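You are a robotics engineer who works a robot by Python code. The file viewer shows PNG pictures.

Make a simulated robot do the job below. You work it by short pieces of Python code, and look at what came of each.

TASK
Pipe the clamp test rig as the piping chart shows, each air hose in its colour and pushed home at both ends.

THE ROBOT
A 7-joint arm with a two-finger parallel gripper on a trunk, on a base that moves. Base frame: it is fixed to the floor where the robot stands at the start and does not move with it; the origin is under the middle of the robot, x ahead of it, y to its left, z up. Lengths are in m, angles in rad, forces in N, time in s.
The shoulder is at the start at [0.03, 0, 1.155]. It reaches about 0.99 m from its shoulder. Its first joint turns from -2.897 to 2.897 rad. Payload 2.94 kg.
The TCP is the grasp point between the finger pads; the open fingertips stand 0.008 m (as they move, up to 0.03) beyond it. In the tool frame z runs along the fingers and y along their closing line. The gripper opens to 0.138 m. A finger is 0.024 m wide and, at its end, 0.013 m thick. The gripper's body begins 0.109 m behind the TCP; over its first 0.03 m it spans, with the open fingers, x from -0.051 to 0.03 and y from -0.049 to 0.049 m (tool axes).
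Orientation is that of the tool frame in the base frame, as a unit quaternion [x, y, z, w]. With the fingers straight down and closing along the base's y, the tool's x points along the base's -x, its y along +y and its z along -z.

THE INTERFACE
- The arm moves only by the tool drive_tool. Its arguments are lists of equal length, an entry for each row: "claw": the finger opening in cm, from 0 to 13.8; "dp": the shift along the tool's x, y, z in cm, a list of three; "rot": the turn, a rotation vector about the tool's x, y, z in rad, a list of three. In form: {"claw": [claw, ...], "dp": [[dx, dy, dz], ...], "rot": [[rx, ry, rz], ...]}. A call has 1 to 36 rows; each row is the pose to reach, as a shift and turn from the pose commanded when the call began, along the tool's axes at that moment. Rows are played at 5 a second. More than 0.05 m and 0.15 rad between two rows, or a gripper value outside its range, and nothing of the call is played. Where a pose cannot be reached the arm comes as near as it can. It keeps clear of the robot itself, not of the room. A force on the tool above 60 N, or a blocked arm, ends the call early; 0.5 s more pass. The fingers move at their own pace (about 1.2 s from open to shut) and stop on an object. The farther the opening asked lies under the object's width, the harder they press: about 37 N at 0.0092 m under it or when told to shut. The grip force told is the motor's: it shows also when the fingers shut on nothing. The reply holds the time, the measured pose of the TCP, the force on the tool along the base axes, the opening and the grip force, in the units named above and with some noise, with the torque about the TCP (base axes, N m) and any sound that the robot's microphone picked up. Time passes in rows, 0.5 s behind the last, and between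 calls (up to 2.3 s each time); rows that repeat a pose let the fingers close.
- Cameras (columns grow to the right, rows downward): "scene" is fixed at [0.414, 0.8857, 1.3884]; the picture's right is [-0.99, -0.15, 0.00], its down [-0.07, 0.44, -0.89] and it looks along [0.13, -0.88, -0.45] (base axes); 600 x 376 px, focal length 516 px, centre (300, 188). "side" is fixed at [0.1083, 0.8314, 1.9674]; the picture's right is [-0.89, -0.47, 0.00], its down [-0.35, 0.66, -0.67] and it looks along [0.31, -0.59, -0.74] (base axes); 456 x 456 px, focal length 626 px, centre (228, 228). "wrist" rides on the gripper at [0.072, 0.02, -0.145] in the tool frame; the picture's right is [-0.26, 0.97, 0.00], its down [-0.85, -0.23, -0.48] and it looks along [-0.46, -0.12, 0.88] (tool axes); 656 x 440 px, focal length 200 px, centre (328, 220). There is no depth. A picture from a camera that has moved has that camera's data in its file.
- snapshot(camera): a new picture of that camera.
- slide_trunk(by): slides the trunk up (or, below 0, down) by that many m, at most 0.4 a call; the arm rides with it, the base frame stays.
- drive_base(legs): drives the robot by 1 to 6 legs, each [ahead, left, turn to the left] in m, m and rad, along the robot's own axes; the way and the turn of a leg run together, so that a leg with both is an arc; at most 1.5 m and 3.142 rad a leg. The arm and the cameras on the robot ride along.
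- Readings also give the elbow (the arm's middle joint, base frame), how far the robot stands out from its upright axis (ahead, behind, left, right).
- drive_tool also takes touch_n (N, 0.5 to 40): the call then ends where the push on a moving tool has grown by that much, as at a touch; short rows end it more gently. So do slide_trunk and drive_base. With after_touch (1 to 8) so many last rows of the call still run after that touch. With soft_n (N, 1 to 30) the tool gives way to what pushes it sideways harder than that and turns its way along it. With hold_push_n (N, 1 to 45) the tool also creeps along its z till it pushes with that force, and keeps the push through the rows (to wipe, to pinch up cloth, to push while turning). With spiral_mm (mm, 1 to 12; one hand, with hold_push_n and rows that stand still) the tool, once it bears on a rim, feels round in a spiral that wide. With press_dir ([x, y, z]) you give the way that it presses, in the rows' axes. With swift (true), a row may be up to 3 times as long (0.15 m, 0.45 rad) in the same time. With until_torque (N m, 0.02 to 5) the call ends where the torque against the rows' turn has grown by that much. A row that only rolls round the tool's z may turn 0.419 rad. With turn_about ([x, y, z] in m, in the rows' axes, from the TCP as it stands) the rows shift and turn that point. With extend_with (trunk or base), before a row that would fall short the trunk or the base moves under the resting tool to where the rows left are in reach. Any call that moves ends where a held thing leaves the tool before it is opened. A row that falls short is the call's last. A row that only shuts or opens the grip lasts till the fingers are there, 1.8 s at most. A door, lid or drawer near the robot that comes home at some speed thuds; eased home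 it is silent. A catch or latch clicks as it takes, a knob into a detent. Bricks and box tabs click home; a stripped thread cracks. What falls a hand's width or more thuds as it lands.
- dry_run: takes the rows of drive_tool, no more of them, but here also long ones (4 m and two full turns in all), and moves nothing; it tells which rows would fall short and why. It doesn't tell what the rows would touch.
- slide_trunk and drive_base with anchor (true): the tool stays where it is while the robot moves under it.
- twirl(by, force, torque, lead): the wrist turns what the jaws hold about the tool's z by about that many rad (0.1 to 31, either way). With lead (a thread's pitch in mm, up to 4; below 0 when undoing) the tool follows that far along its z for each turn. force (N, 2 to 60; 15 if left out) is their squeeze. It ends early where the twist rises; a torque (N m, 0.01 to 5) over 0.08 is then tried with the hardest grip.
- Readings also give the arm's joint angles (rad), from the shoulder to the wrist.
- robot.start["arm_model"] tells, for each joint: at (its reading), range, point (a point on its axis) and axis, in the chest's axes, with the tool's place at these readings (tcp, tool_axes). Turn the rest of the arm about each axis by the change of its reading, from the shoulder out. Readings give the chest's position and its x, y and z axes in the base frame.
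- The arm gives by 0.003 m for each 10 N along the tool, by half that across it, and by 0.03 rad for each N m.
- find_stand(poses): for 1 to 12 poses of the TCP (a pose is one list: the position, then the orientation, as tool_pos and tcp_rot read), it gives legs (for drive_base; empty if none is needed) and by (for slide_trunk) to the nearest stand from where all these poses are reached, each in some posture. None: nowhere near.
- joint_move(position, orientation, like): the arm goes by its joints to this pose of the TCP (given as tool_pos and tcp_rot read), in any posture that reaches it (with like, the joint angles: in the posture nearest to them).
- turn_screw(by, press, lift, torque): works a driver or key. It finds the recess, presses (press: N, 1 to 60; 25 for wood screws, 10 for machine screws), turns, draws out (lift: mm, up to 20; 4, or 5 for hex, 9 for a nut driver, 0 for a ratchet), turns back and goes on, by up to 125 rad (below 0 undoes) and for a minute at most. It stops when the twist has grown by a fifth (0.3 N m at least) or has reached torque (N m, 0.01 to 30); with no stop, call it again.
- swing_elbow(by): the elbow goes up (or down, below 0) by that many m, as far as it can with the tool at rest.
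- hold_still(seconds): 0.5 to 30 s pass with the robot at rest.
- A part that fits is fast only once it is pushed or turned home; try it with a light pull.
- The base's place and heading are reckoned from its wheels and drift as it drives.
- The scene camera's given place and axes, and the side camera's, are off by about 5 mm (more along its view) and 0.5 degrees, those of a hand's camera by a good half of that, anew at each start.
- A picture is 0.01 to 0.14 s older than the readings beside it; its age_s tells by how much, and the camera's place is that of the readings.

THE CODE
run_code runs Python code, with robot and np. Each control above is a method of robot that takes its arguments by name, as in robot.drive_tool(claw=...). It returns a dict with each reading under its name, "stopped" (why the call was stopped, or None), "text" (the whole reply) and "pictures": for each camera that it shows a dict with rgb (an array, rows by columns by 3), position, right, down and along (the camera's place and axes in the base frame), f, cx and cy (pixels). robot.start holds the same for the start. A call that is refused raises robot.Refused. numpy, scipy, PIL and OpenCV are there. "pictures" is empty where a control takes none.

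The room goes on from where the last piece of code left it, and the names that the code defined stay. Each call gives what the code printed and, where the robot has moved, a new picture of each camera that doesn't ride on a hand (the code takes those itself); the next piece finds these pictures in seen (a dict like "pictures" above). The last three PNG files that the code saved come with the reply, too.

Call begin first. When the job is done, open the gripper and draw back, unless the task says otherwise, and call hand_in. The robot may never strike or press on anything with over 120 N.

Request:
begin()

```text
The code runs in /workdir/runs/start0.
t: 0.0
tool_pos: [0.1997, -0.2918, 1.1445]
tcp_rot: [0.0, 1.0, 0.0, 0.0]
contact_force: [-0.3, 0.0, -0.3]
torque: [0.02, 0.03, 0.01]
width: 0.138
grasp_force: 0.0
joint angles: [0.026, -0.164, -0.925, 2.049, -0.141, 1.196, -0.892]
elbow: [-0.0086, -0.0257, 1.5128]
trunk travel left (down, up): [-0.375, 0.079]
robot x, y, heading: [0.0029, -0.0015, 0.002]
stands out: [0.283, 0.283, 0.283, 0.385]
chest position: [0.0006, -0.0007, 1.1548]
chest axes: [[1.0, 0.0, 0.0], [0.0, 1.0, 0.0], [0.0, 0.0, 1.0]]
at 0 s; pictures: scene, side
```

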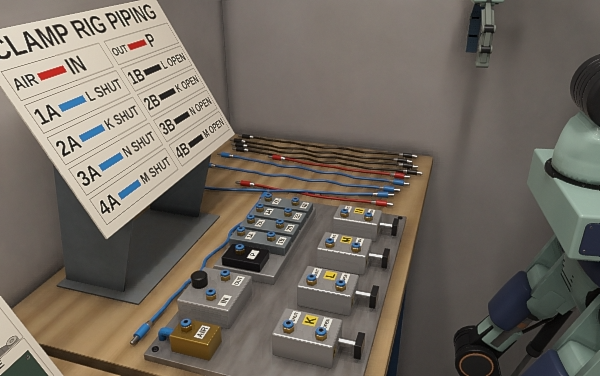

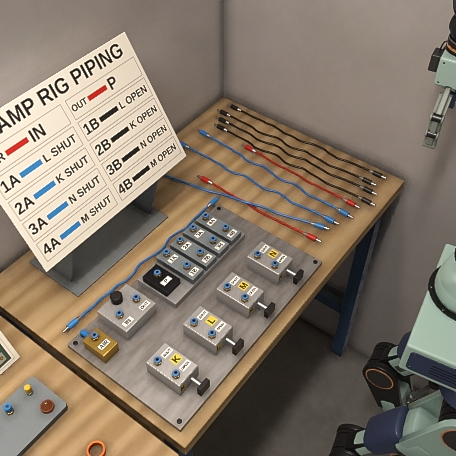

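```python
import numpy as np, cv2
from PIL import Image
print(robot.start.keys())
for k,v in robot.start.items():
    if k!='pictures': print(k, v)
for k,p in robot.start['pictures'].items():
    print(k,{a:b for a,b in p.items() if a!='rgb'})
    im=Image.fromarray(p['rgb']); im=im.resize((im.width*3,im.height*3),Image.LANCZOS); im.save(f'{k}_big.png')
r=robot.snapshot(camera='wrist')
print(r['text'])
p=r['pictures']['wrist']; print({a:b for a,b in p.items() if a!='rgb'})
Image.fromarray(p['rgb']).resize((1312,880),Image.LANCZOS).save('wrist.png')
```

```text
dict_keys(['stopped', 'text', 't', 'tool_pos', 'tcp_rot', 'contact_force', 'torque', 'width', 'grasp_force', 'joint angles', 'elbow', 'trunk travel left (down, up)', 'robot x, y, heading', 'stands out', 'chest position', 'chest axes', 'pictures', 'arm_model'])
stopped None
text t: 0.0
tool_pos: [0.1997, -0.2918, 1.1445]
tcp_rot: [0.0, 1.0, 0.0, 0.0]
contact_force: [-0.3, 0.0, -0.3]
torque: [0.02, 0.03, 0.01]
width: 0.138
grasp_force: 0.0
joint angles: [0.026, -0.164, -0.925, 2.049, -0.141, 1.196, -0.892]
elbow: [-0.0086, -0.0257, 1.5128]
trunk travel left (down, up): [-0.375, 0.079]
robot x, y, heading: [0.0029, -0.0015, 0.002]
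stands out: [0.283, 0.283, 0.283, 0.385]
chest position: [0.0006, -0.0007, 1.1548]
chest axes: [[1.0, 0.0, 0.0], [0.0, 1.0, 0.0], [0.0, 0.0, 1.0]]
t 0.0
tool_pos [0.1997, -0.2918, 1.1445]
tcp_rot [0.0, 1.0, 0.0, 0.0]
contact_force [-0.3, 0.0, -0.3]
torque [0.02, 0.03, 0.01]
width 0.138
grasp_force 0.0
joint angles [0.026, -0.164, -0.925, 2.049, -0.141, 1.196, -0.892]
elbow [-0.0086, -0.0257, 1.5128]
trunk travel left (down, up) [-0.375, 0.079]
robot x, y, heading [0.0029, -0.0015, 0.002]
stands out [0.283, 0.283, 0.283, 0.385]
chest position [0.0006, -0.0007, 1.1548]
chest axes [[1.0, 0.0, 0.0], [0.0, 1.0, 0.0], [0.0, 0.0, 1.0]]
arm_model {'at': [0.02548, -0.16406, -0.92502, 2.04884, -0.1405, 1.19555, -0.89221], 'range': [[-2.86234, 2.86234], [-1.46608, 2.05949], [-2.56563, 2.56563], [0.03491, 2.56563], [-2.86234, 2.86234], [-2.00713, 2.00713], [-3.00197, 3.00197]], 'point': [[0.03, 0.0, -0.14], [0.03, 0.0, 0.0], [0.0124, 0.0004, 0.1065], [-0.0092, -0.0263, 0.3585], [0.0603, -0.1201, 0.349], [0.1993, -0.2925, 0.2617], [0.1993, -0.2925, 0.1917]], 'axis': [[0.0, 0.0, -1.0], [0.0255, 0.9997, 0.0], [-0.1633, 0.0042, 0.9866], [0.803, 0.5815, 0.1304], [0.584, -0.7243, -0.3666], [0.7785, 0.6277, 0.0001], [0.0, 0.0001, -1.0]], 'slides': [False, False, False, False, False, False, False], 'tcp': [0.1993, -0.2925, -0.0103], 'tool_axes': [[-1.0, 0.0, 0.0], [0.0, 1.0, 0.0001], [0.0, 0.0001, -1.0]]}
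scene {'position': array([0.414 , 0.8857, 1.3884]), 'right': array([-0.9887, -0.15  ,  0.    ]), 'down': array([-0.0672,  0.4433, -0.8938]), 'along': array([ 0.134 , -0.8837, -0.4484]), 'f': 516.5, 'cx': 300.0, 'cy': 188.0, 'age_s': 0.035}
wrist {'position': array([ 0.127 , -0.2719,  1.2889]), 'right': array([0.2624, 0.965 , 0.0013]), 'down': array([ 0.8481, -0.2313,  0.4768]), 'along': array([ 0.4604, -0.124 , -0.879 ]), 'f': 199.7, 'cx': 328.0, 'cy': 220.0, 'age_s': 0.02}
side {'position': array([0.1083, 0.8314, 1.9674]), 'right': array([-0.8851, -0.4655,  0.    ]), 'down': array([-0.3454,  0.6567, -0.6704]), 'along': array([ 0.3121, -0.5933, -0.742 ]), 'f': 626.4, 'cx': 228.0, 'cy': 228.0, 'age_s': 0.025}
taken
{'position': array([ 0.127 , -0.2719,  1.2889]), 'right': array([0.2624, 0.965 , 0.0013]), 'down': array([ 0.8481, -0.2313,  0.4768]), 'along': array([ 0.4604, -0.124 , -0.879 ]), 'f': 199.7, 'cx': 328.0, 'cy': 220.0, 'age_s': 0.02}
at 0 s; pictures: wrist_big.png, side_big.png, wrist.png
```

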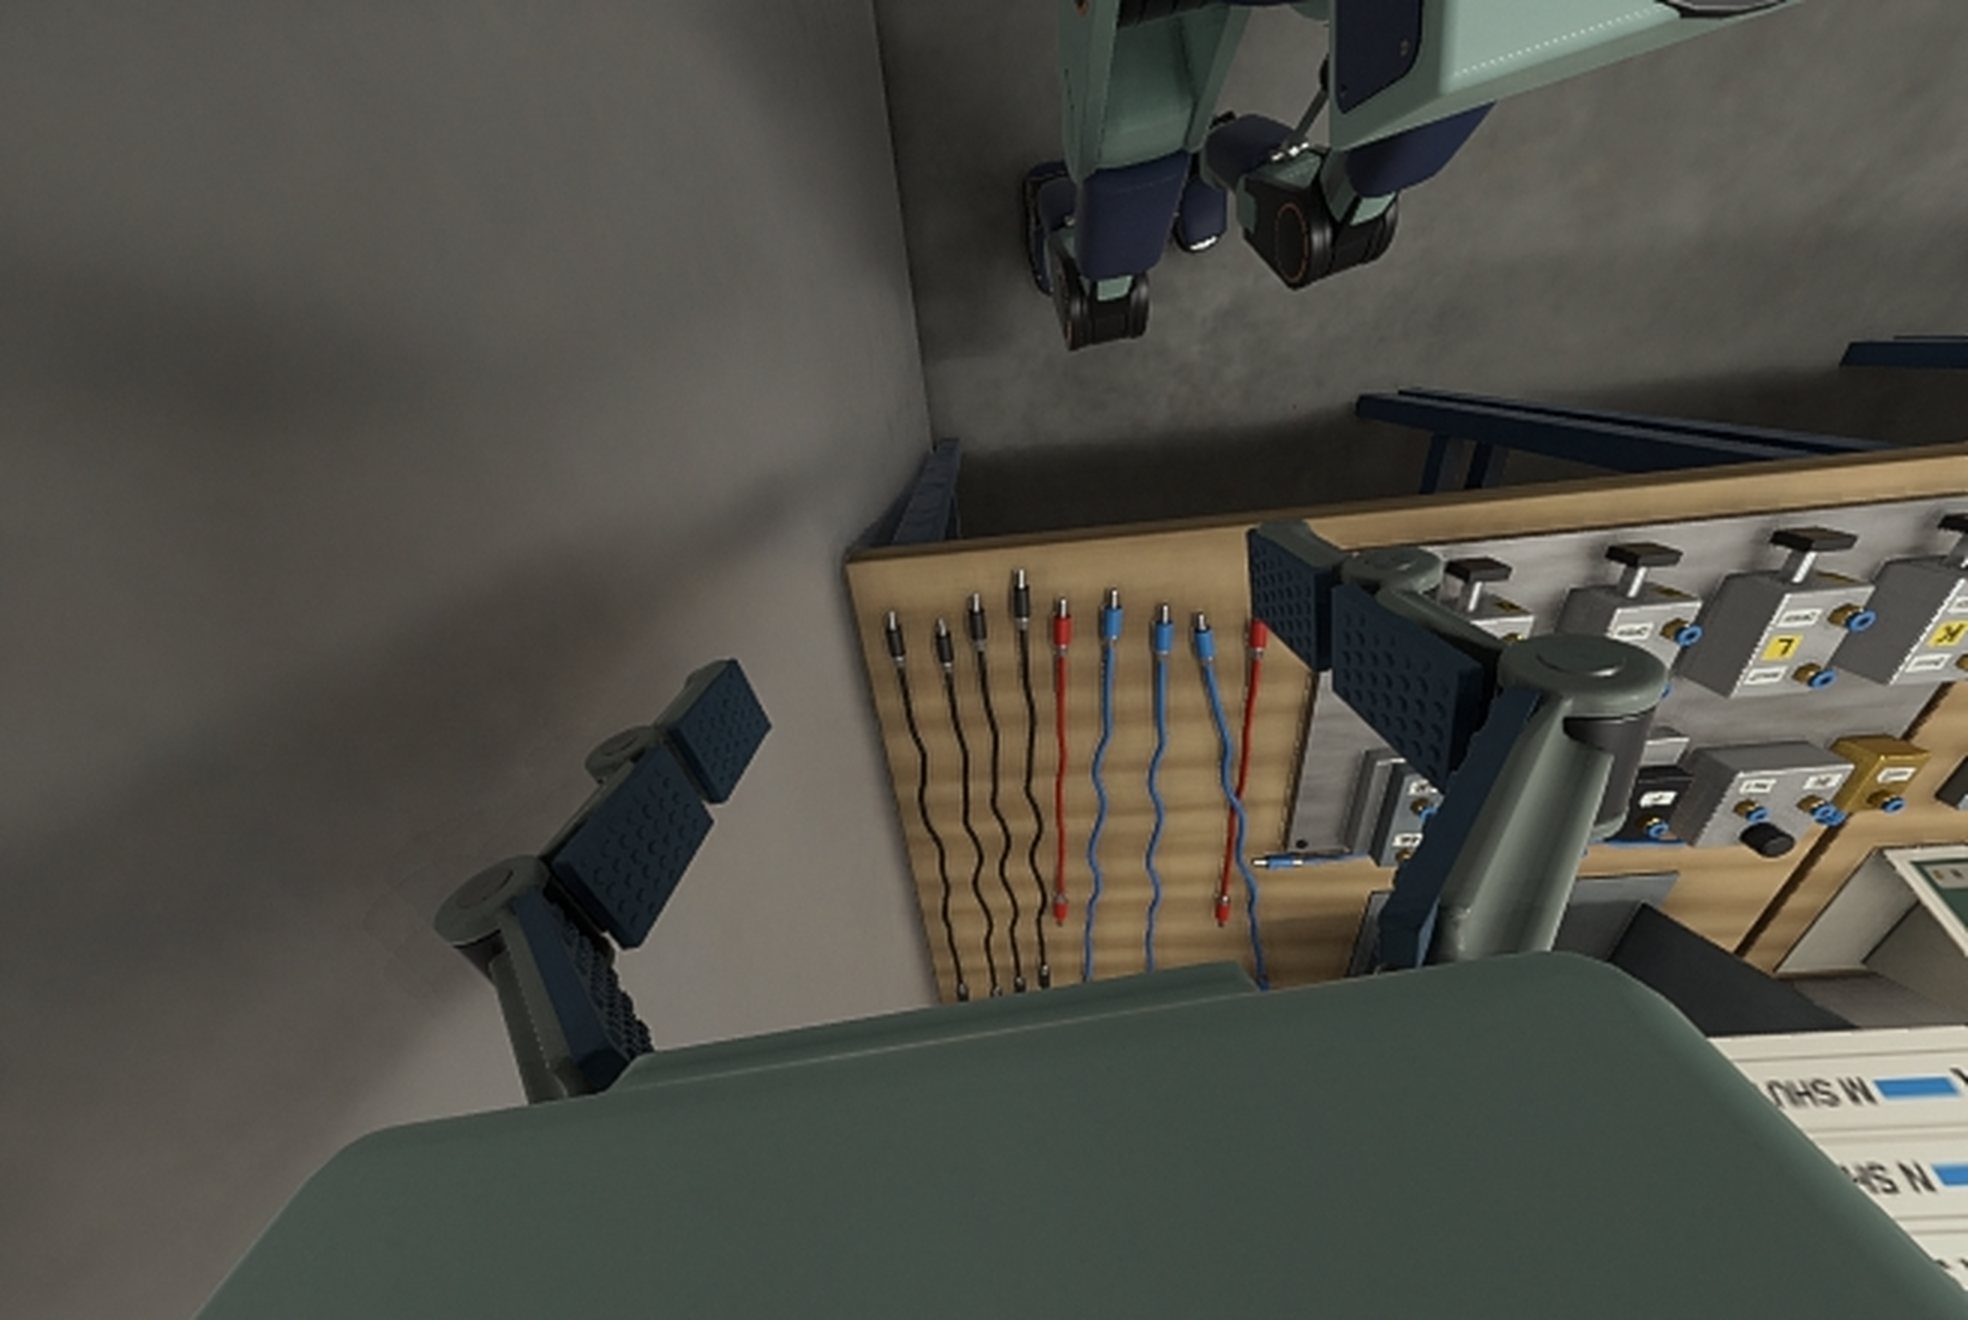

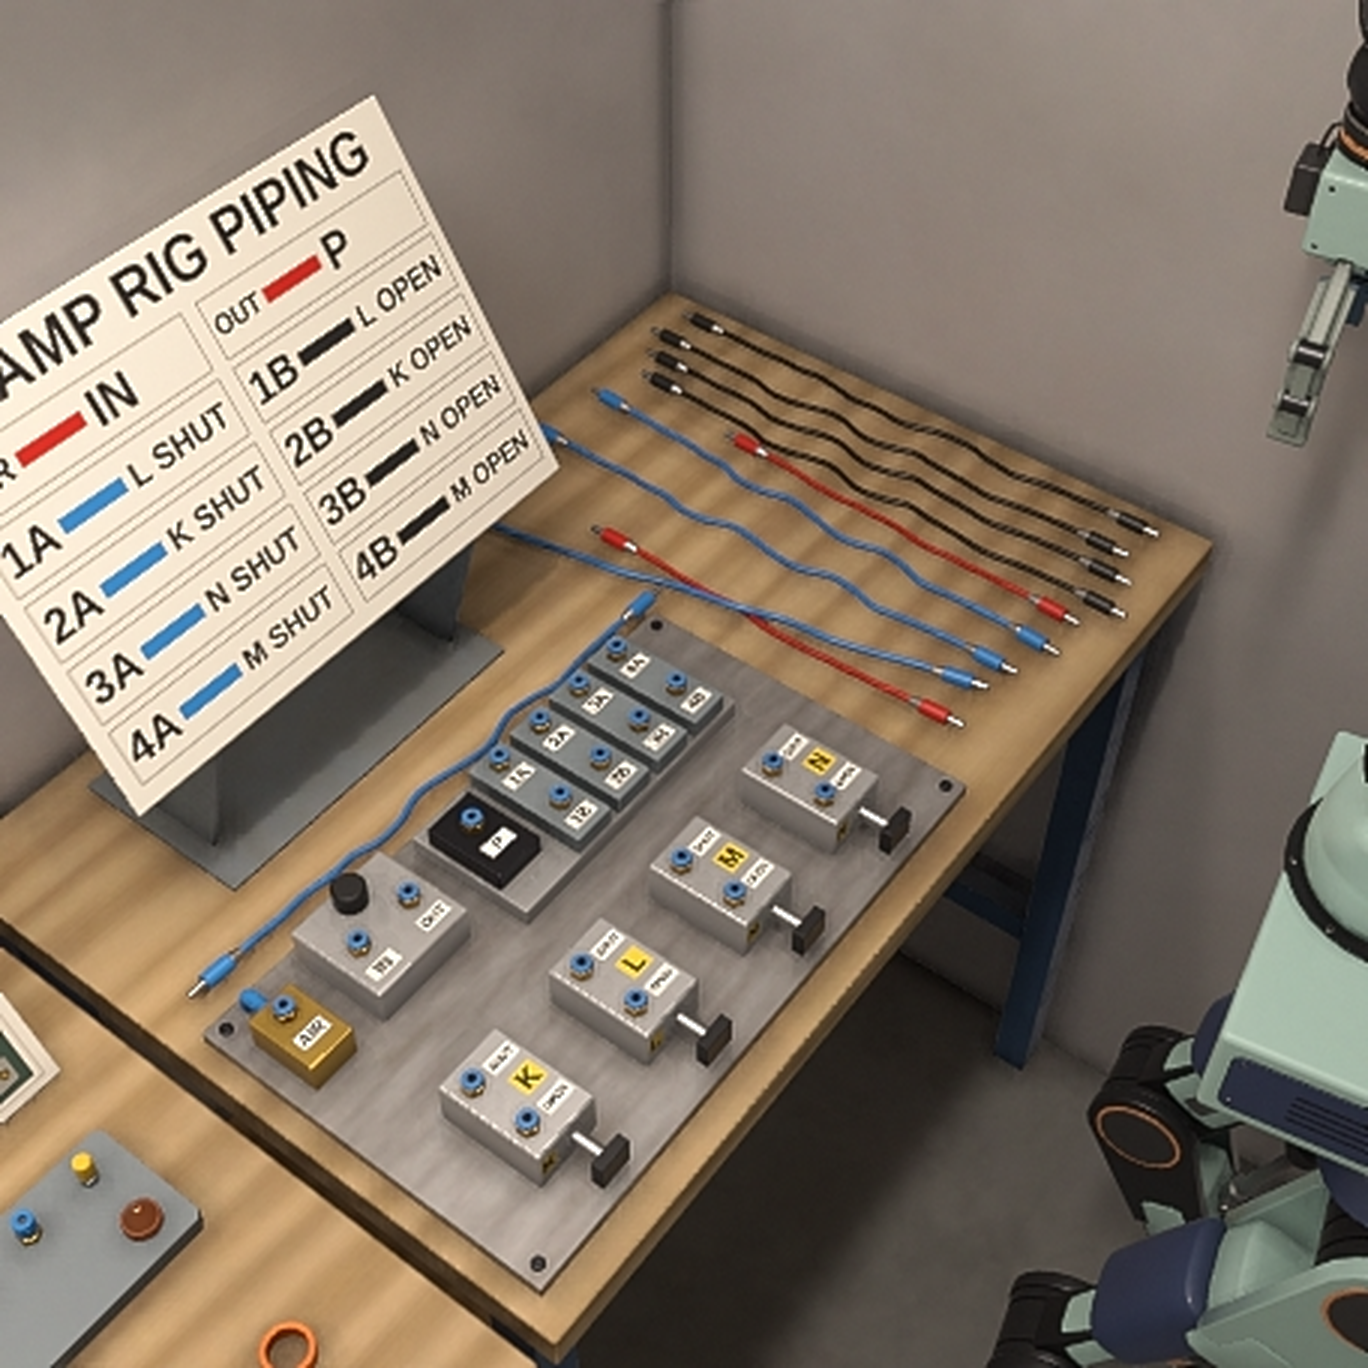

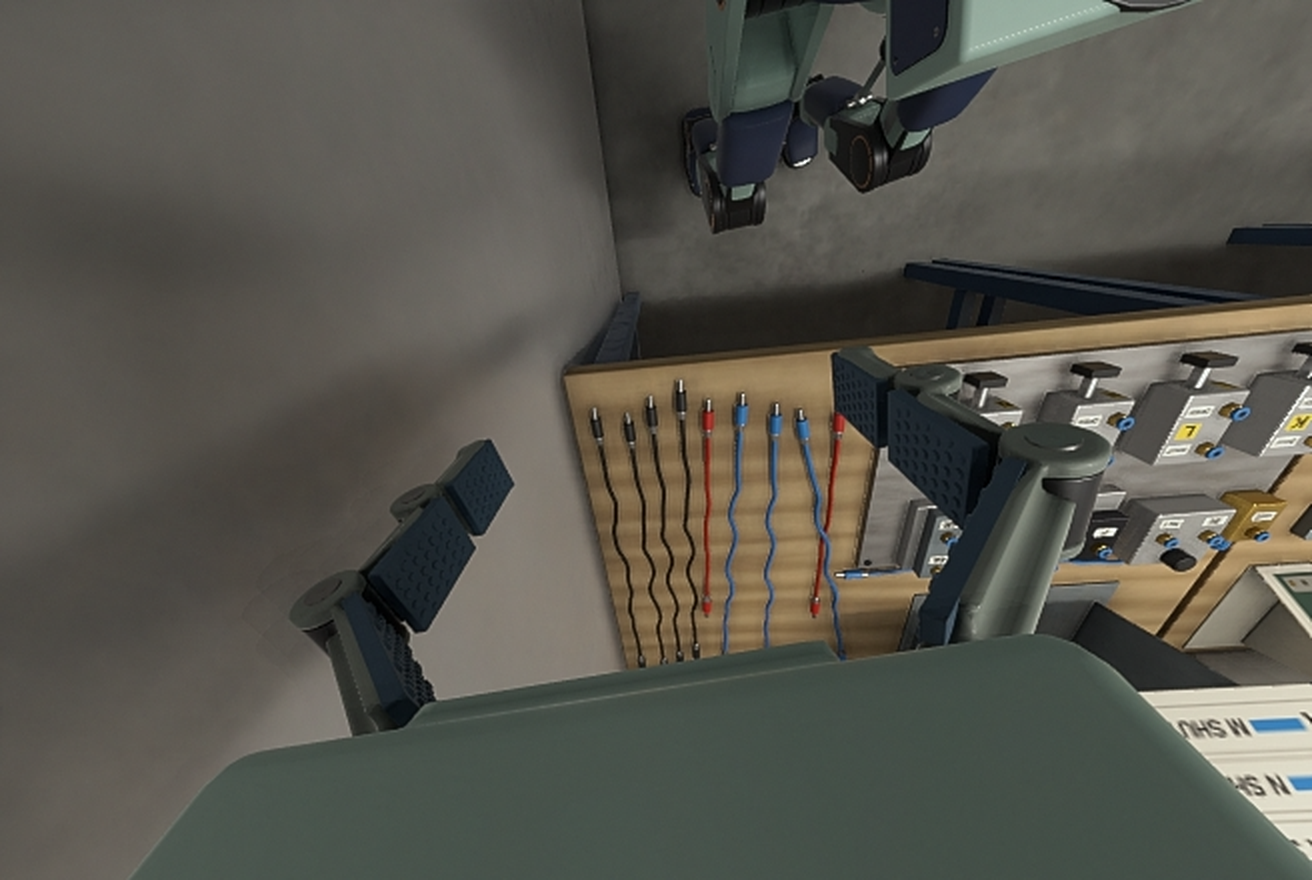

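View /workdir/runs/start0/scene_big.png

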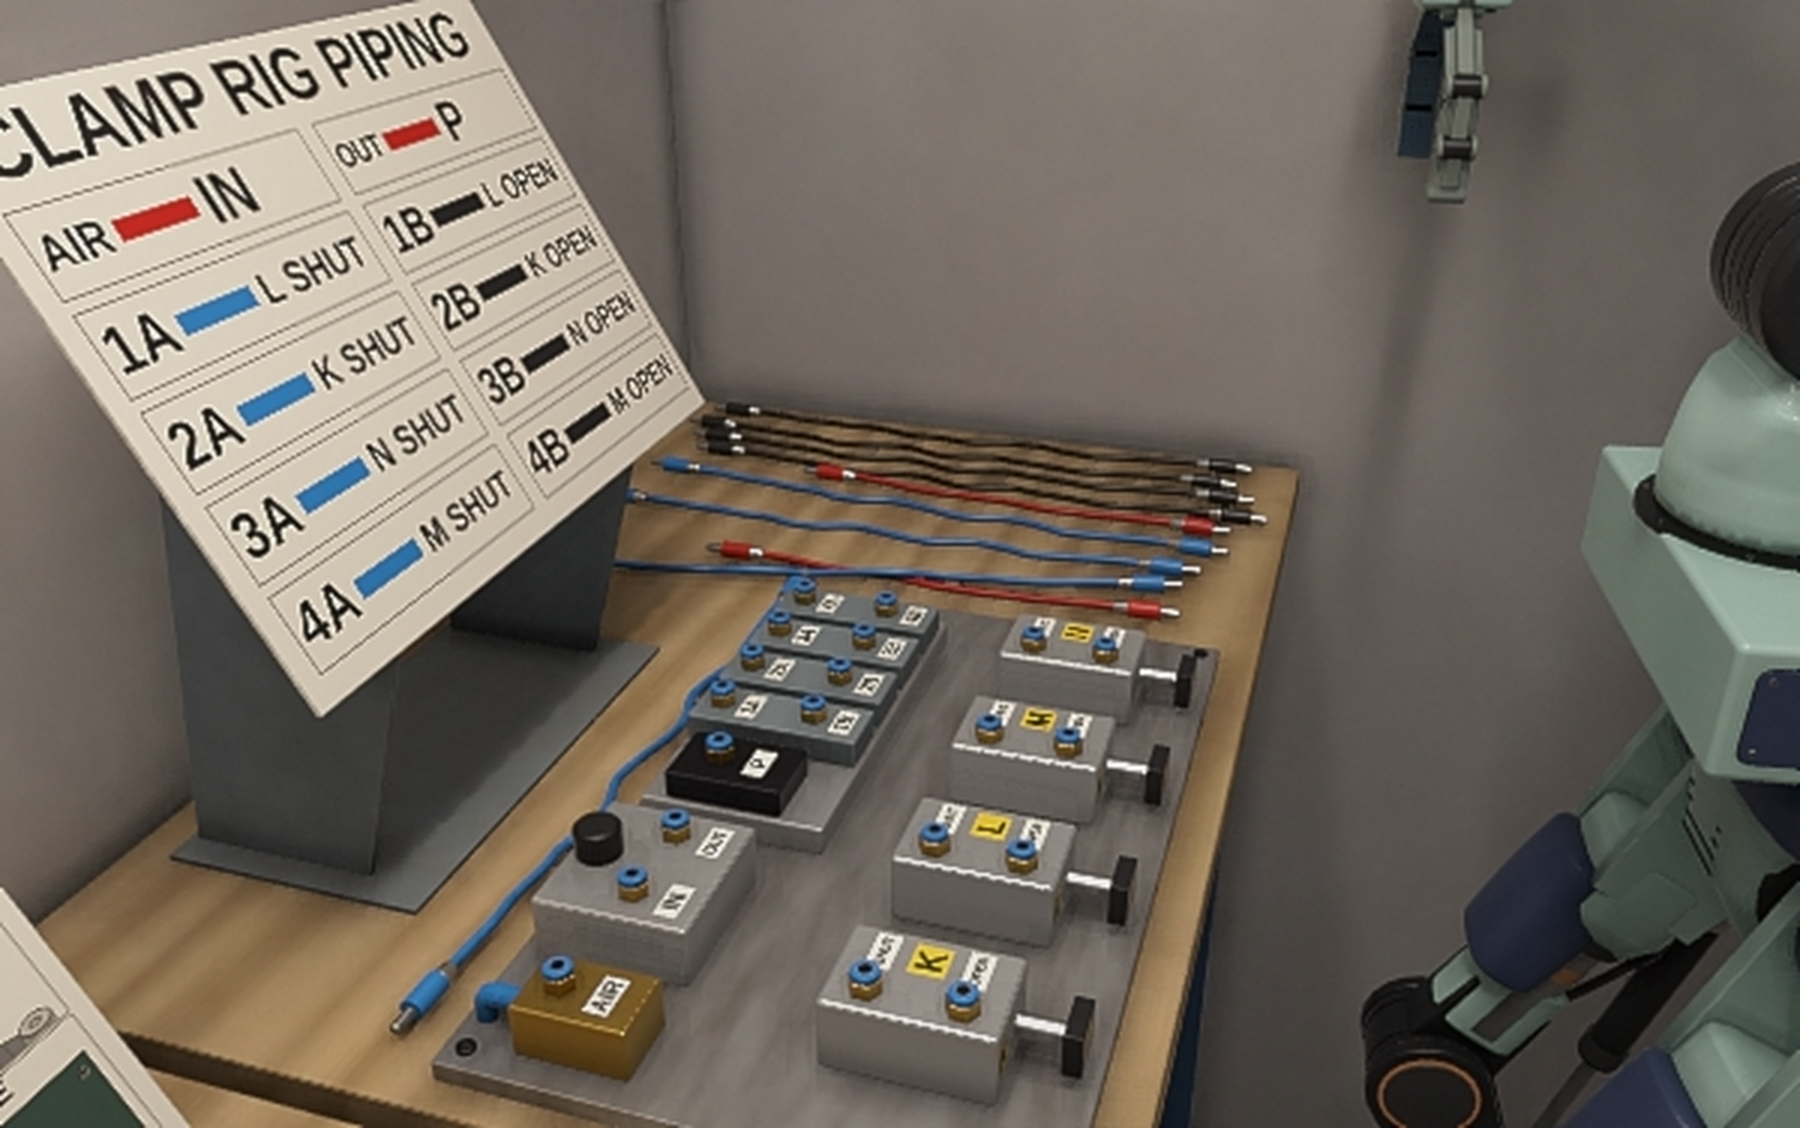

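```python
from scipy.spatial.transform import Rotation as Rot
np.set_printoptions(precision=4,suppress=True,linewidth=160)
P0=robot.start['pictures']
def ray(p,u,v):
    d=np.array(p['along'])+np.array(p['right'])*(u-p['cx'])/p['f']+np.array(p['down'])*(v-p['cy'])/p['f']
    return np.array(p['position']),d/np.linalg.norm(d)
def proj(p,X):
    X=np.asarray(X,float)-np.array(p['position'])
    z=X@np.array(p['along'])
    return np.stack([p['cx']+p['f']*(X@np.array(p['right']))/z,p['cy']+p['f']*(X@np.array(p['down']))/z],-1)
def tri(rays):
    A=np.zeros((3,3));b=np.zeros(3)
    for o,d in rays:
        M=np.eye(3)-np.outer(d,d);A+=M;b+=M@o
    X=np.linalg.solve(A,b)
    return X,[float(np.linalg.norm(np.cross(X-o,d))) for o,d in rays]
def onz(p,u,v,z):
    o,d=ray(p,u,v);return o+d*(z-o[2])/d[2]
pts={'AIR':((558,967),(284,1003)),'IN':((633,876),(358,938)),'OUT':((676,818),(408,890)),'P':((719,740),(472,815)),
'1A':((722,686),(499,753)),'1B':((814,703),(561,793)),'2A':((752,650),(540,718)),'2B':((840,664),(601,753)),
'3A':((779,616),(580,682)),'3B':((863,630),(639,715)),'4A':((804,585),(617,645)),'4B':((886,598),(677,680)),
'KS':((865,971),(472,1078)),'KO':((963,992),(528,1117)),'LS':((935,833),(581,961)),'LO':((1023,849),(636,998)),
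'MS':((989,720),(681,856)),'MO':((1069,735),(735,888)),'NS':((1034,632),(772,759)),'NO':((1106,643),(825,789)),
'corner':((1298,470),(1213,545)),'red1a':((1143,609),(934,711)),'red1b':((736,549),(613,537)),'blue4a':((424,994),(217,971)),
'chart_br':((706,402),(559,467)),'chart_bl':((320,716),(139,815)),'base_fl':((415,912),(234,888)),'base_fr':((658,647),(503,652)),'base_bl':((171,857),(90,787)),
'screw':((466,1047),(226,1029)),'screw2':((1201,653),(945,786)),'knob':((597,826),(348,885))}
W={}
for k,(a,b) in pts.items():
    X,e=tri([ray(P0['scene'],a[0]/3,a[1]/3),ray(P0['side'],b[0]/3,b[1]/3)])
    W[k]=X;print(k,X,np.round(e[0],4))
```

```text
AIR [0.6586 0.353  0.8963] 0.0024
IN [0.6414 0.2902 0.9027] 0.0024
OUT [0.633  0.2415 0.904 ] 0.0022
P [0.6296 0.164  0.9029] 0.0019
1A [0.6432 0.105  0.9023] 0.002
1B [0.5837 0.1167 0.9028] 0.0016
2A [0.6342 0.0618 0.9033] 0.0012
2B [0.5765 0.0707 0.9035] 0.0015
3A [0.6266 0.0158 0.9032] 0.0006
3B [0.57   0.0241 0.9025] 0.0014
4A [ 0.6202 -0.0316  0.9025] 0.0011
4B [ 0.5617 -0.0205  0.9028] 0.0009
KS [0.513  0.3493 0.91  ] 0.002
KO [0.4673 0.3567 0.9103] 0.0018
LS [0.4958 0.2393 0.9083] 0.0025
LO [0.4494 0.2483 0.9098] 0.0019
MS [0.4779 0.1313 0.9101] 0.0014
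MO [0.432  0.1378 0.9088] 0.0018
NS [0.4603 0.0215 0.9089] 0.0016
NO [0.4144 0.0288 0.9088] 0.0014
corner [ 0.253  -0.4236  0.844 ] 0.0013
red1a [ 0.3886 -0.1265  0.852 ] 0.0008
red1b [ 0.7093 -0.1835  0.8503] 0.0022
blue4a [0.7403 0.3324 0.85  ] 0.002
chart_br [ 0.6982 -0.0871  1.0102] 0.0016
chart_bl [0.768  0.3303 1.0092] 0.0017
base_fl [0.7768 0.2653 0.8431] 0.0025
base_fr [ 0.7251 -0.0257  0.8481] 0.0009
base_bl [0.9364 0.2376 0.84  ] 0.0012
screw [0.7014 0.3709 0.8575] 0.0024
screw2 [ 0.3495 -0.0527  0.8606] 0.0012
knob [0.6701 0.2592 0.9076] 0.0024
at 0 s; pictures: none, as the robot has not moved
```

```python
ang=np.deg2rad(-9.2)
U=np.array([np.cos(ang),np.sin(ang),0]);V=np.array([-np.sin(ang),np.cos(ang),0]);Z=np.array([0,0,1.])
RW=np.stack([U,V,Z],1)
def uv(X): return np.asarray(X)@RW
def xy(u,v,z): return RW@np.array([u,v,z],float)
for k in W: print(k,uv(W[k]))
rs=[robot.hold_still(seconds=0.5) for i in range(6)]
for r in rs: print(r['t'],r['tool_pos'],r['tcp_rot'],r['contact_force'],r['robot x, y, heading'],r['chest position'])
print(rs[-1]['text'])
r=robot.snapshot(camera='wrist'); print(r.keys())
```

```text
AIR [0.5937 0.4537 0.8963]
IN [0.5867 0.389  0.9027]
OUT [0.5862 0.3395 0.904 ]
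P [0.5953 0.2626 0.9029]
1A [0.6181 0.2064 0.9023]
1B [0.5575 0.2085 0.9028]
2A [0.6162 0.1624 0.9033]
2B [0.5577 0.1619 0.9035]
3A [0.616  0.1158 0.9032]
3B [0.5588 0.1149 0.9025]
4A [0.6173 0.068  0.9025]
4B [0.5578 0.0695 0.9028]
KS [0.4506 0.4269 0.91  ]
KO [0.4043 0.4268 0.9103]
LS [0.4512 0.3155 0.9083]
LO [0.4039 0.3169 0.9098]
MS [0.4507 0.2061 0.9101]
MO [0.4045 0.2051 0.9088]
NS [0.4509 0.0948 0.9089]
NO [0.4044 0.0947 0.9088]
corner [ 0.3175 -0.3777  0.844 ]
red1a [ 0.4038 -0.0627  0.852 ]
red1b [ 0.7296 -0.0678  0.8503]
blue4a [0.6776 0.4465 0.85  ]
chart_br [0.7031 0.0256 1.0102]
chart_bl [0.7054 0.4489 1.0092]
base_fl [0.7244 0.3861 0.8431]
base_fr [0.7199 0.0905 0.8481]
base_bl [0.8864 0.3842 0.84  ]
screw [0.6331 0.4783 0.8575]
screw2 [0.3535 0.0038 0.8606]
knob [0.62   0.363  0.9076]
0.5 [0.1998, -0.2919, 1.1445] [0.0, 1.0, 0.0, 0.0] [-0.4, -0.8, 0.4] [0.0029, -0.0015, 0.002] [0.0006, -0.0007, 1.1548]
1.0 [0.1997, -0.2919, 1.1445] [0.0, 1.0, 0.0, 0.0] [0.3, -0.4, 0.0] [0.0029, -0.0015, 0.002] [0.0006, -0.0007, 1.1548]
1.5 [0.1997, -0.2919, 1.1445] [0.0, 1.0, 0.0, 0.0] [0.1, 0.9, 0.1] [0.0029, -0.0015, 0.002] [0.0006, -0.0007, 1.1548]
2.0 [0.1997, -0.2919, 1.1445] [0.0, 1.0, 0.0, 0.0] [-0.4, -0.6, -0.1] [0.0029, -0.0015, 0.002] [0.0006, -0.0007, 1.1548]
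2.5 [0.1997, -0.2919, 1.1445] [0.0, 1.0, 0.0, 0.0] [0.5, -0.1, -0.3] [0.0029, -0.0015, 0.002] [0.0006, -0.0007, 1.1548]
3.1 [0.1997, -0.2919, 1.1445] [0.0, 1.0, 0.0, 0.0] [-0.4, -0.1, -0.2] [0.0029, -0.0015, 0.002] [0.0006, -0.0007, 1.1548]
t: 3.1
tool_pos: [0.1997, -0.2919, 1.1445]
tcp_rot: [0.0, 1.0, 0.0, 0.0]
contact_force: [-0.4, -0.1, -0.2]
mean force: [-0.27, -0.01, -0.11]
torque: [0.02, 0.01, -0.02]
width: 0.138
grasp_force: 0.1
joint angles: [0.026, -0.164, -0.925, 2.049, -0.141, 1.196, -0.892]
elbow: [-0.0086, -0.0257, 1.5128]
trunk travel left (down, up): [-0.375, 0.079]
robot x, y, heading: [0.0029, -0.0015, 0.002]
stands out: [0.283, 0.283, 0.283, 0.385]
chest position: [0.0006, -0.0007, 1.1548]
chest axes: [[1.0, 0.0, 0.0], [0.0, 1.0, 0.0], [0.0, 0.0, 1.0]]
dict_keys(['stopped', 'text', 'taken', 'pictures'])
at 3 s; pictures: scene, side
```

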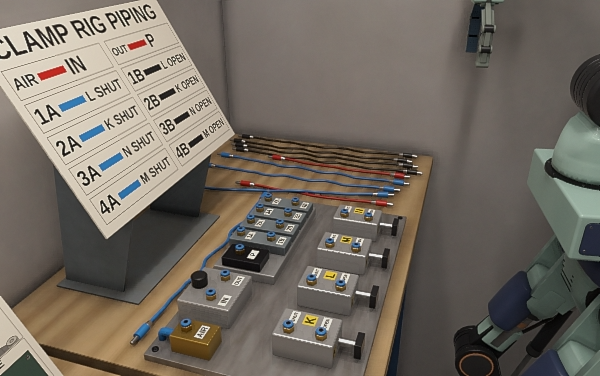

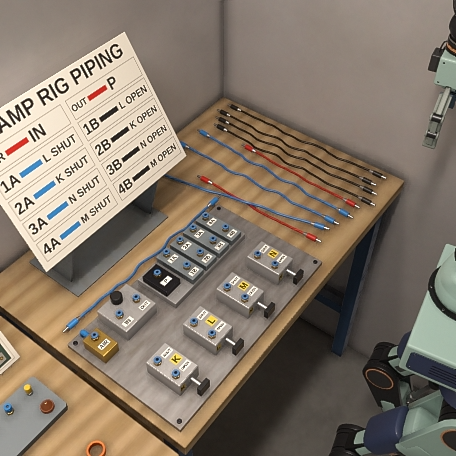

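```python
lib = r'''
import numpy as np, cv2, pickle
from PIL import Image, ImageDraw
from scipy.spatial.transform import Rotation as Rot, Slerp
def nrm(a):
    a=np.asarray(a,float);return a/np.linalg.norm(a)
class S: pass
def upd(r):
    S.r=r;S.p=uv(np.array(r['tool_pos']));S.R=RW.T@Rot.from_quat(r['tcp_rot']).as_matrix();S.w=r['width'];S.q=np.array(r['joint angles'])
    S.F=uv(np.array(r['contact_force']))
    return r
def sync():
    S.cp=S.p.copy();S.cR=S.R.copy()
def ori(z,xh):
    z=nrm(z);x=np.asarray(xh,float);x=nrm(x-z*(x@z));return np.stack([x,np.cross(z,x),z],1)
def yt(yaw,tilt,flip=False):
    # tool z leans by tilt (deg) toward horizontal heading yaw (deg); camera on side opposite to heading unless flip
    a=np.deg2rad(yaw);t=np.deg2rad(tilt);h=np.array([np.cos(a),np.sin(a),0])
    z=h*np.sin(t)-Z*np.cos(t);x=-h*np.cos(t)-Z*np.sin(t)
    return ori(z,-x if flip else x)
def interp(p0,R0,p1,R1,step,rstep):
    rv=Rot.from_matrix(R0.T@R1).as_rotvec()
    n=max(1,int(np.ceil(max(np.linalg.norm(p1-p0)/step,np.linalg.norm(rv)/rstep)-1e-6)))
    return [(p0+(p1-p0)*i/n,R0@Rot.from_rotvec(rv*i/n).as_matrix()) for i in range(1,n+1)]
def rows(poses,claw):
    return dict(claw=[float(claw)]*len(poses),dp=[(100*S.cR.T@(p-S.cp)).tolist() for p,R in poses],rot=[Rot.from_matrix(S.cR.T@R).as_rotvec().tolist() for p,R in poses])
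def brief():
    return f"p={S.p} w={S.w} g={S.r['grasp_force']} F={np.round(S.F,1)} q={np.round(S.q,2)}"
def extra(r):
    keys=('t:','tool_pos','tcp_rot','contact_force','torque:','width','grasp_force','joint angles','elbow:','trunk travel','robot x','stands out','chest ','mean force')
    return ' | '.join(l for l in r['text'].split('\n') if not l.startswith(keys))
class Stop(Exception): pass
def play(poses,claw=None,strict=True,**kw):
    if claw is not None: S.claw=claw
    i=0
    while i<len(poses):
        ch=[]
        for p,R in poses[i:i+36]:
            if ch and np.linalg.norm(Rot.from_matrix(S.cR.T@R).as_rotvec())>2.8: break
            ch.append((p,R))
        i+=len(ch)
        r=upd(robot.drive_tool(**rows(ch,S.claw),**kw))
        e=extra(r)
        if e: print('  >>',e)
        if r['stopped'] or 'hold_push_n' in kw:
            sync()
            if r['stopped'] and strict: raise Stop(str(r['stopped'])+' '+brief())
            return r
        S.cp,S.cR=ch[-1][0].copy(),ch[-1][1].copy()
        ep=np.linalg.norm(S.p-S.cp);er=np.linalg.norm(Rot.from_matrix(S.cR.T@S.R).as_rotvec())
        if ep>0.006 or er>0.04:
            print('  !! off target',S.p-S.cp,er)
            sync()
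            if strict: raise Stop('off target '+brief())
    return r
def path(wps,step=0.025,rstep=0.1):
    p0,R0=S.cp,S.cR;out=[]
    for p,R in wps:
        p=p0 if p is None else np.asarray(p,float);R=R0 if R is None else R
        out+=interp(p0,R0,p,R,step,rstep);p0,R0=p,R
    return out
def go(p=None,R=None,claw=None,step=0.025,rstep=0.1,**kw):
    return play(path([(p,R)],step,rstep),claw,**kw)
def via(wps,claw=None,step=0.025,rstep=0.1,**kw):
    return play(path(wps,step,rstep),claw,**kw)
def dry(wps):
    ps=path(wps,10,1.0)
    r=robot.dry_run(**rows(ps,S.claw));return r['text']
def grip(c,n=1):
    return play([(S.cp,S.cR)]*n,c)
def cam(p):
    return dict(rgb=p['rgb'],position=uv(p['position']),right=uv(p['right']),down=uv(p['down']),along=uv(p['along']),f=p['f'],cx=p['cx'],cy=p['cy'])
def snap(c='wrist'):
    d=cam(robot.snapshot(camera=c)['pictures'][c]);d['tp']=S.p.copy();d['tR']=S.R.copy();d['name']=c
    if c=='wrist' and getattr(S,'HE',None) is not None:
        t,Rc,f=S.HE;d['position']=S.p+S.R@t;M=S.R@Rc;d['right'],d['down'],d['along']=M[:,0],M[:,1],M[:,2];d['f']=f
    if c!='wrist' and c in getattr(S,'FC',{}): d.update(S.FC[c])
    return d
def show(d,name,k=2,box=None,marks=None,grid=0):
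    im=Image.fromarray(d['rgb'] if isinstance(d,dict) else d)
    x0=y0=0
    if box is not None:
        box=[int(round(b)) for b in box];im=im.crop(box);x0,y0=box[:2]
    im=im.resize((im.width*k,im.height*k),Image.BICUBIC);dr=ImageDraw.Draw(im)
    if grid:
        for g in range((x0//grid+1)*grid,x0+im.width//k,grid):
            dr.line([((g-x0)*k,0),((g-x0)*k,8)],fill=(255,255,0));dr.text(((g-x0)*k+2,8),str(g),fill=(255,255,0))
        for g in range((y0//grid+1)*grid,y0+im.height//k,grid):
            dr.line([(0,(g-y0)*k),(8,(g-y0)*k)],fill=(255,255,0));dr.text((10,(g-y0)*k-5),str(g),fill=(255,255,0))
    if marks is not None:
        for m in marks:
            a,b=(m[0]-x0)*k,(m[1]-y0)*k
            dr.line([(a-4,b),(a+4,b)],fill=(0,255,0));dr.line([(a,b-4),(a,b+4)],fill=(0,255,0))
    if name: im.save(name+'.png')
    return im
def tile(ims,name,cols=2):
    w=max(i.width for i in ims);h=max(i.height for i in ims);rws=(len(ims)+cols-1)//cols
    T=Image.new('RGB',(w*cols,h*rws))
    for j,i in enumerate(ims): T.paste(i,((j%cols)*w,(j//cols)*h))
    T.save(name+'.png')
'''
open('lib1.txt','w').write(lib); exec(lib)
upd(robot.hold_still(seconds=0.5)); sync(); S.claw=13.8
PW={k:uv(v) for k,v in W.items()}
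print(brief())
print(dry([((0.40,-0.1,1.10),yt(0,0)),((0.48,0.10,1.02),yt(0,0))]))
via([((0.40,-0.1,1.10),yt(0,0)),((0.48,0.10,1.02),yt(0,0))])
print(brief(), S.p-S.cp)
d=snap(); show(d,'w',2); views=[d]
```

```text
p=[ 0.2438 -0.2562  1.1445] w=0.138 g=0.1 F=[-0.5 -0.1 -0.2] q=[ 0.03 -0.16 -0.92  2.05 -0.14  1.2  -0.89]
every row is in reach
  >> joints allow a turn about the tool's z of: [3.665, -3.316]
p=[0.479  0.1002 1.0193] w=0.138 g=0.1 F=[ 0.1  0.3 -0.5] q=[-0.42  0.4  -0.45  1.86  0.21  0.93  0.03] [-0.001   0.0002 -0.0007]
at 8 s; pictures: scene, side, w.png
```

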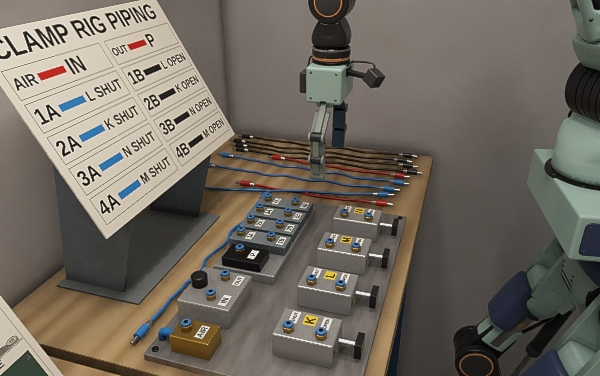

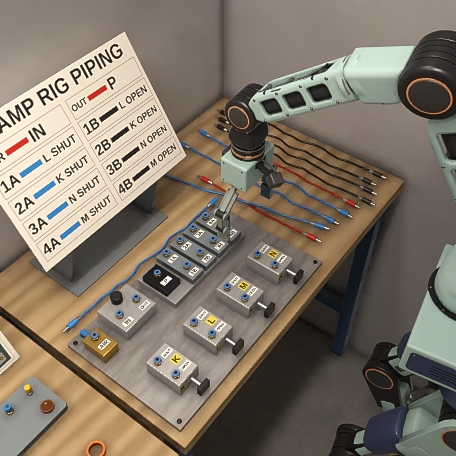

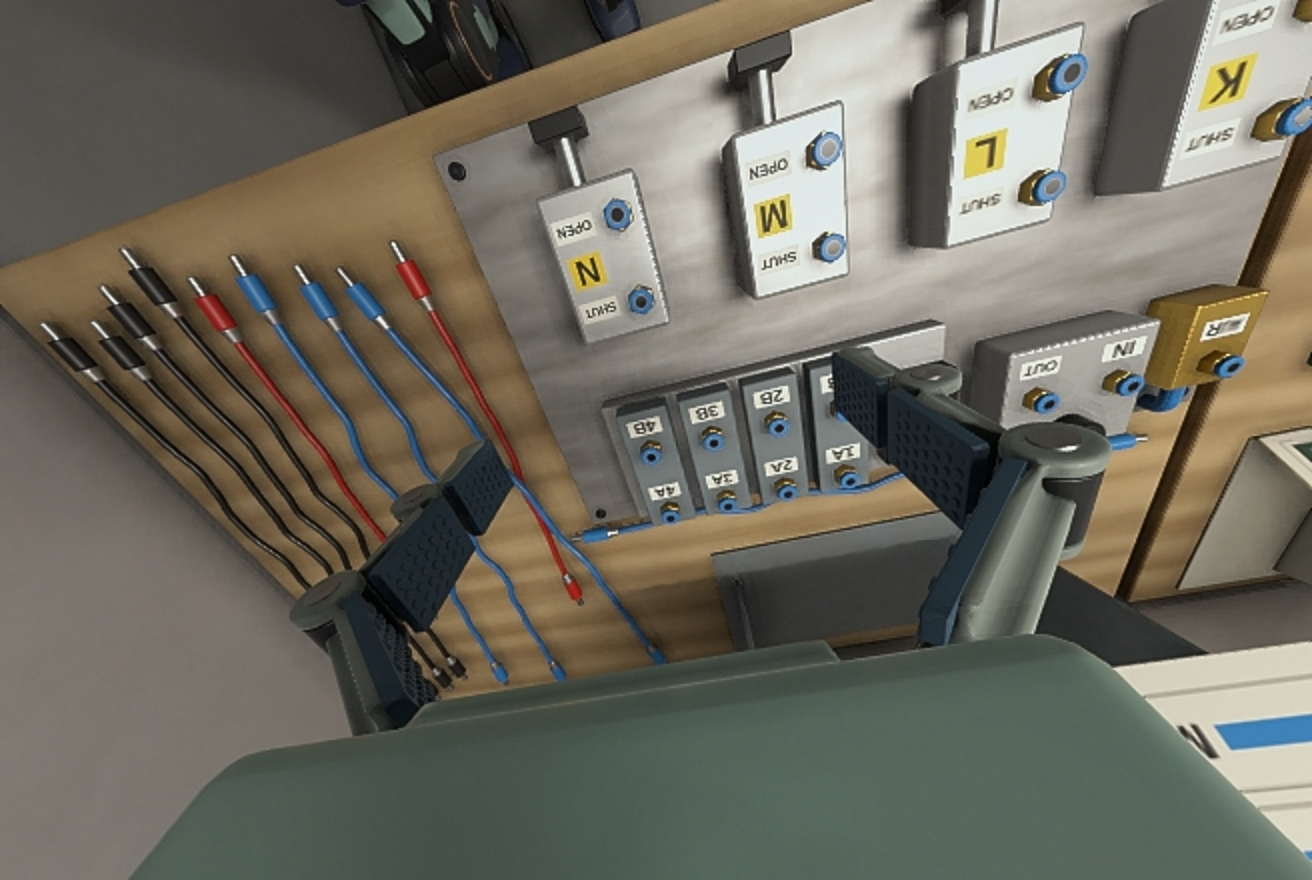

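```python
L=[((0.56,0.10,0.975),yt(0,0)),((0.56,0.25,0.975),yt(0,0)),((0.56,0.40,0.975),yt(0,0)),((0.46,0.40,0.975),yt(45,0)),((0.46,0.25,0.975),yt(-50,0)),((0.46,0.14,0.975),yt(0,0)),((0.54,0.16,0.975),yt(90,0)),((0.54,0.36,0.975),yt(90,0))]
ims=[]
for p,R in L:
    go(p,R); upd(robot.hold_still(seconds=0.5)); print(brief(),S.p-S.cp)
    d=snap(); views.append(d); ims.append(show(d,None,1))
tile(ims,'t',3)
```

```text
>> joints allow a turn about the tool's z of: [3.491, -3.84]
p=[0.5602 0.0988 0.9747] w=0.138 g=0.0 F=[-0.5 -0.9 -0.2] q=[-0.3   0.65 -0.4   1.59  0.29  0.96 -0.04] [ 0.0002 -0.0012 -0.0003]
  >> joints allow a turn about the tool's z of: [3.142, -4.014]
p=[0.5597 0.2515 0.9759] w=0.138 g=0.0 F=[ 0.7 -1.  -0.3] q=[-0.52  0.76 -0.39  1.38  0.3   1.05  0.24] [-0.0003  0.0015  0.0009]
  >> joints allow a turn about the tool's z of: [2.618, -3.84]
p=[0.5593 0.4019 0.9765] w=0.138 g=0.1 F=[0.7 0.2 0.3] q=[-0.63  1.   -0.35  0.91  0.3   1.27  0.51] [-0.0007  0.0019  0.0015]
  >> joints allow a turn about the tool's z of: [3.665, -3.491]
p=[0.458  0.3991 0.9761] w=0.138 g=0.0 F=[-0.2 -0.5  0.3] q=[-0.72  0.74 -0.22  1.38  0.17  1.03 -0.15] [-0.002  -0.0009  0.0011]
  >> joints allow a turn about the tool's z of: [2.443, -5.236]
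p=[0.4592 0.2497 0.9753] w=0.138 g=0.2 F=[ 0.1  0.3 -0.5] q=[-0.83  0.6  -0.63  1.77  0.43  0.92  1.05] [-0.0008 -0.0003  0.0003]
  >> joints allow a turn about the tool's z of: [3.665, -4.189]
p=[0.4593 0.1395 0.9761] w=0.138 g=0.2 F=[ 0.8 -0.4 -0.5] q=[-0.51  0.46 -0.45  1.93  0.26  0.82  0.08] [-0.0007 -0.0005  0.0011]
  >> joints allow a turn about the tool's z of: [5.061, -2.443]
p=[0.5391 0.1603 0.9755] w=0.138 g=0.1 F=[ 0.6 -0.  -0.4] q=[-0.19  0.61 -0.08  1.61  0.05  0.93 -1.31] [-0.0009  0.0003  0.0005]
  >> joints allow a turn about the tool's z of: [4.363, -2.443]
p=[0.5411 0.3584 0.9762] w=0.138 g=0.1 F=[ 0.7 -0.3 -0.1] q=[-0.48  0.85 -0.05  1.17  0.04  1.13 -0.98] [ 0.0011 -0.0016  0.0012]
at 30 s; pictures: scene, side, t.png
```

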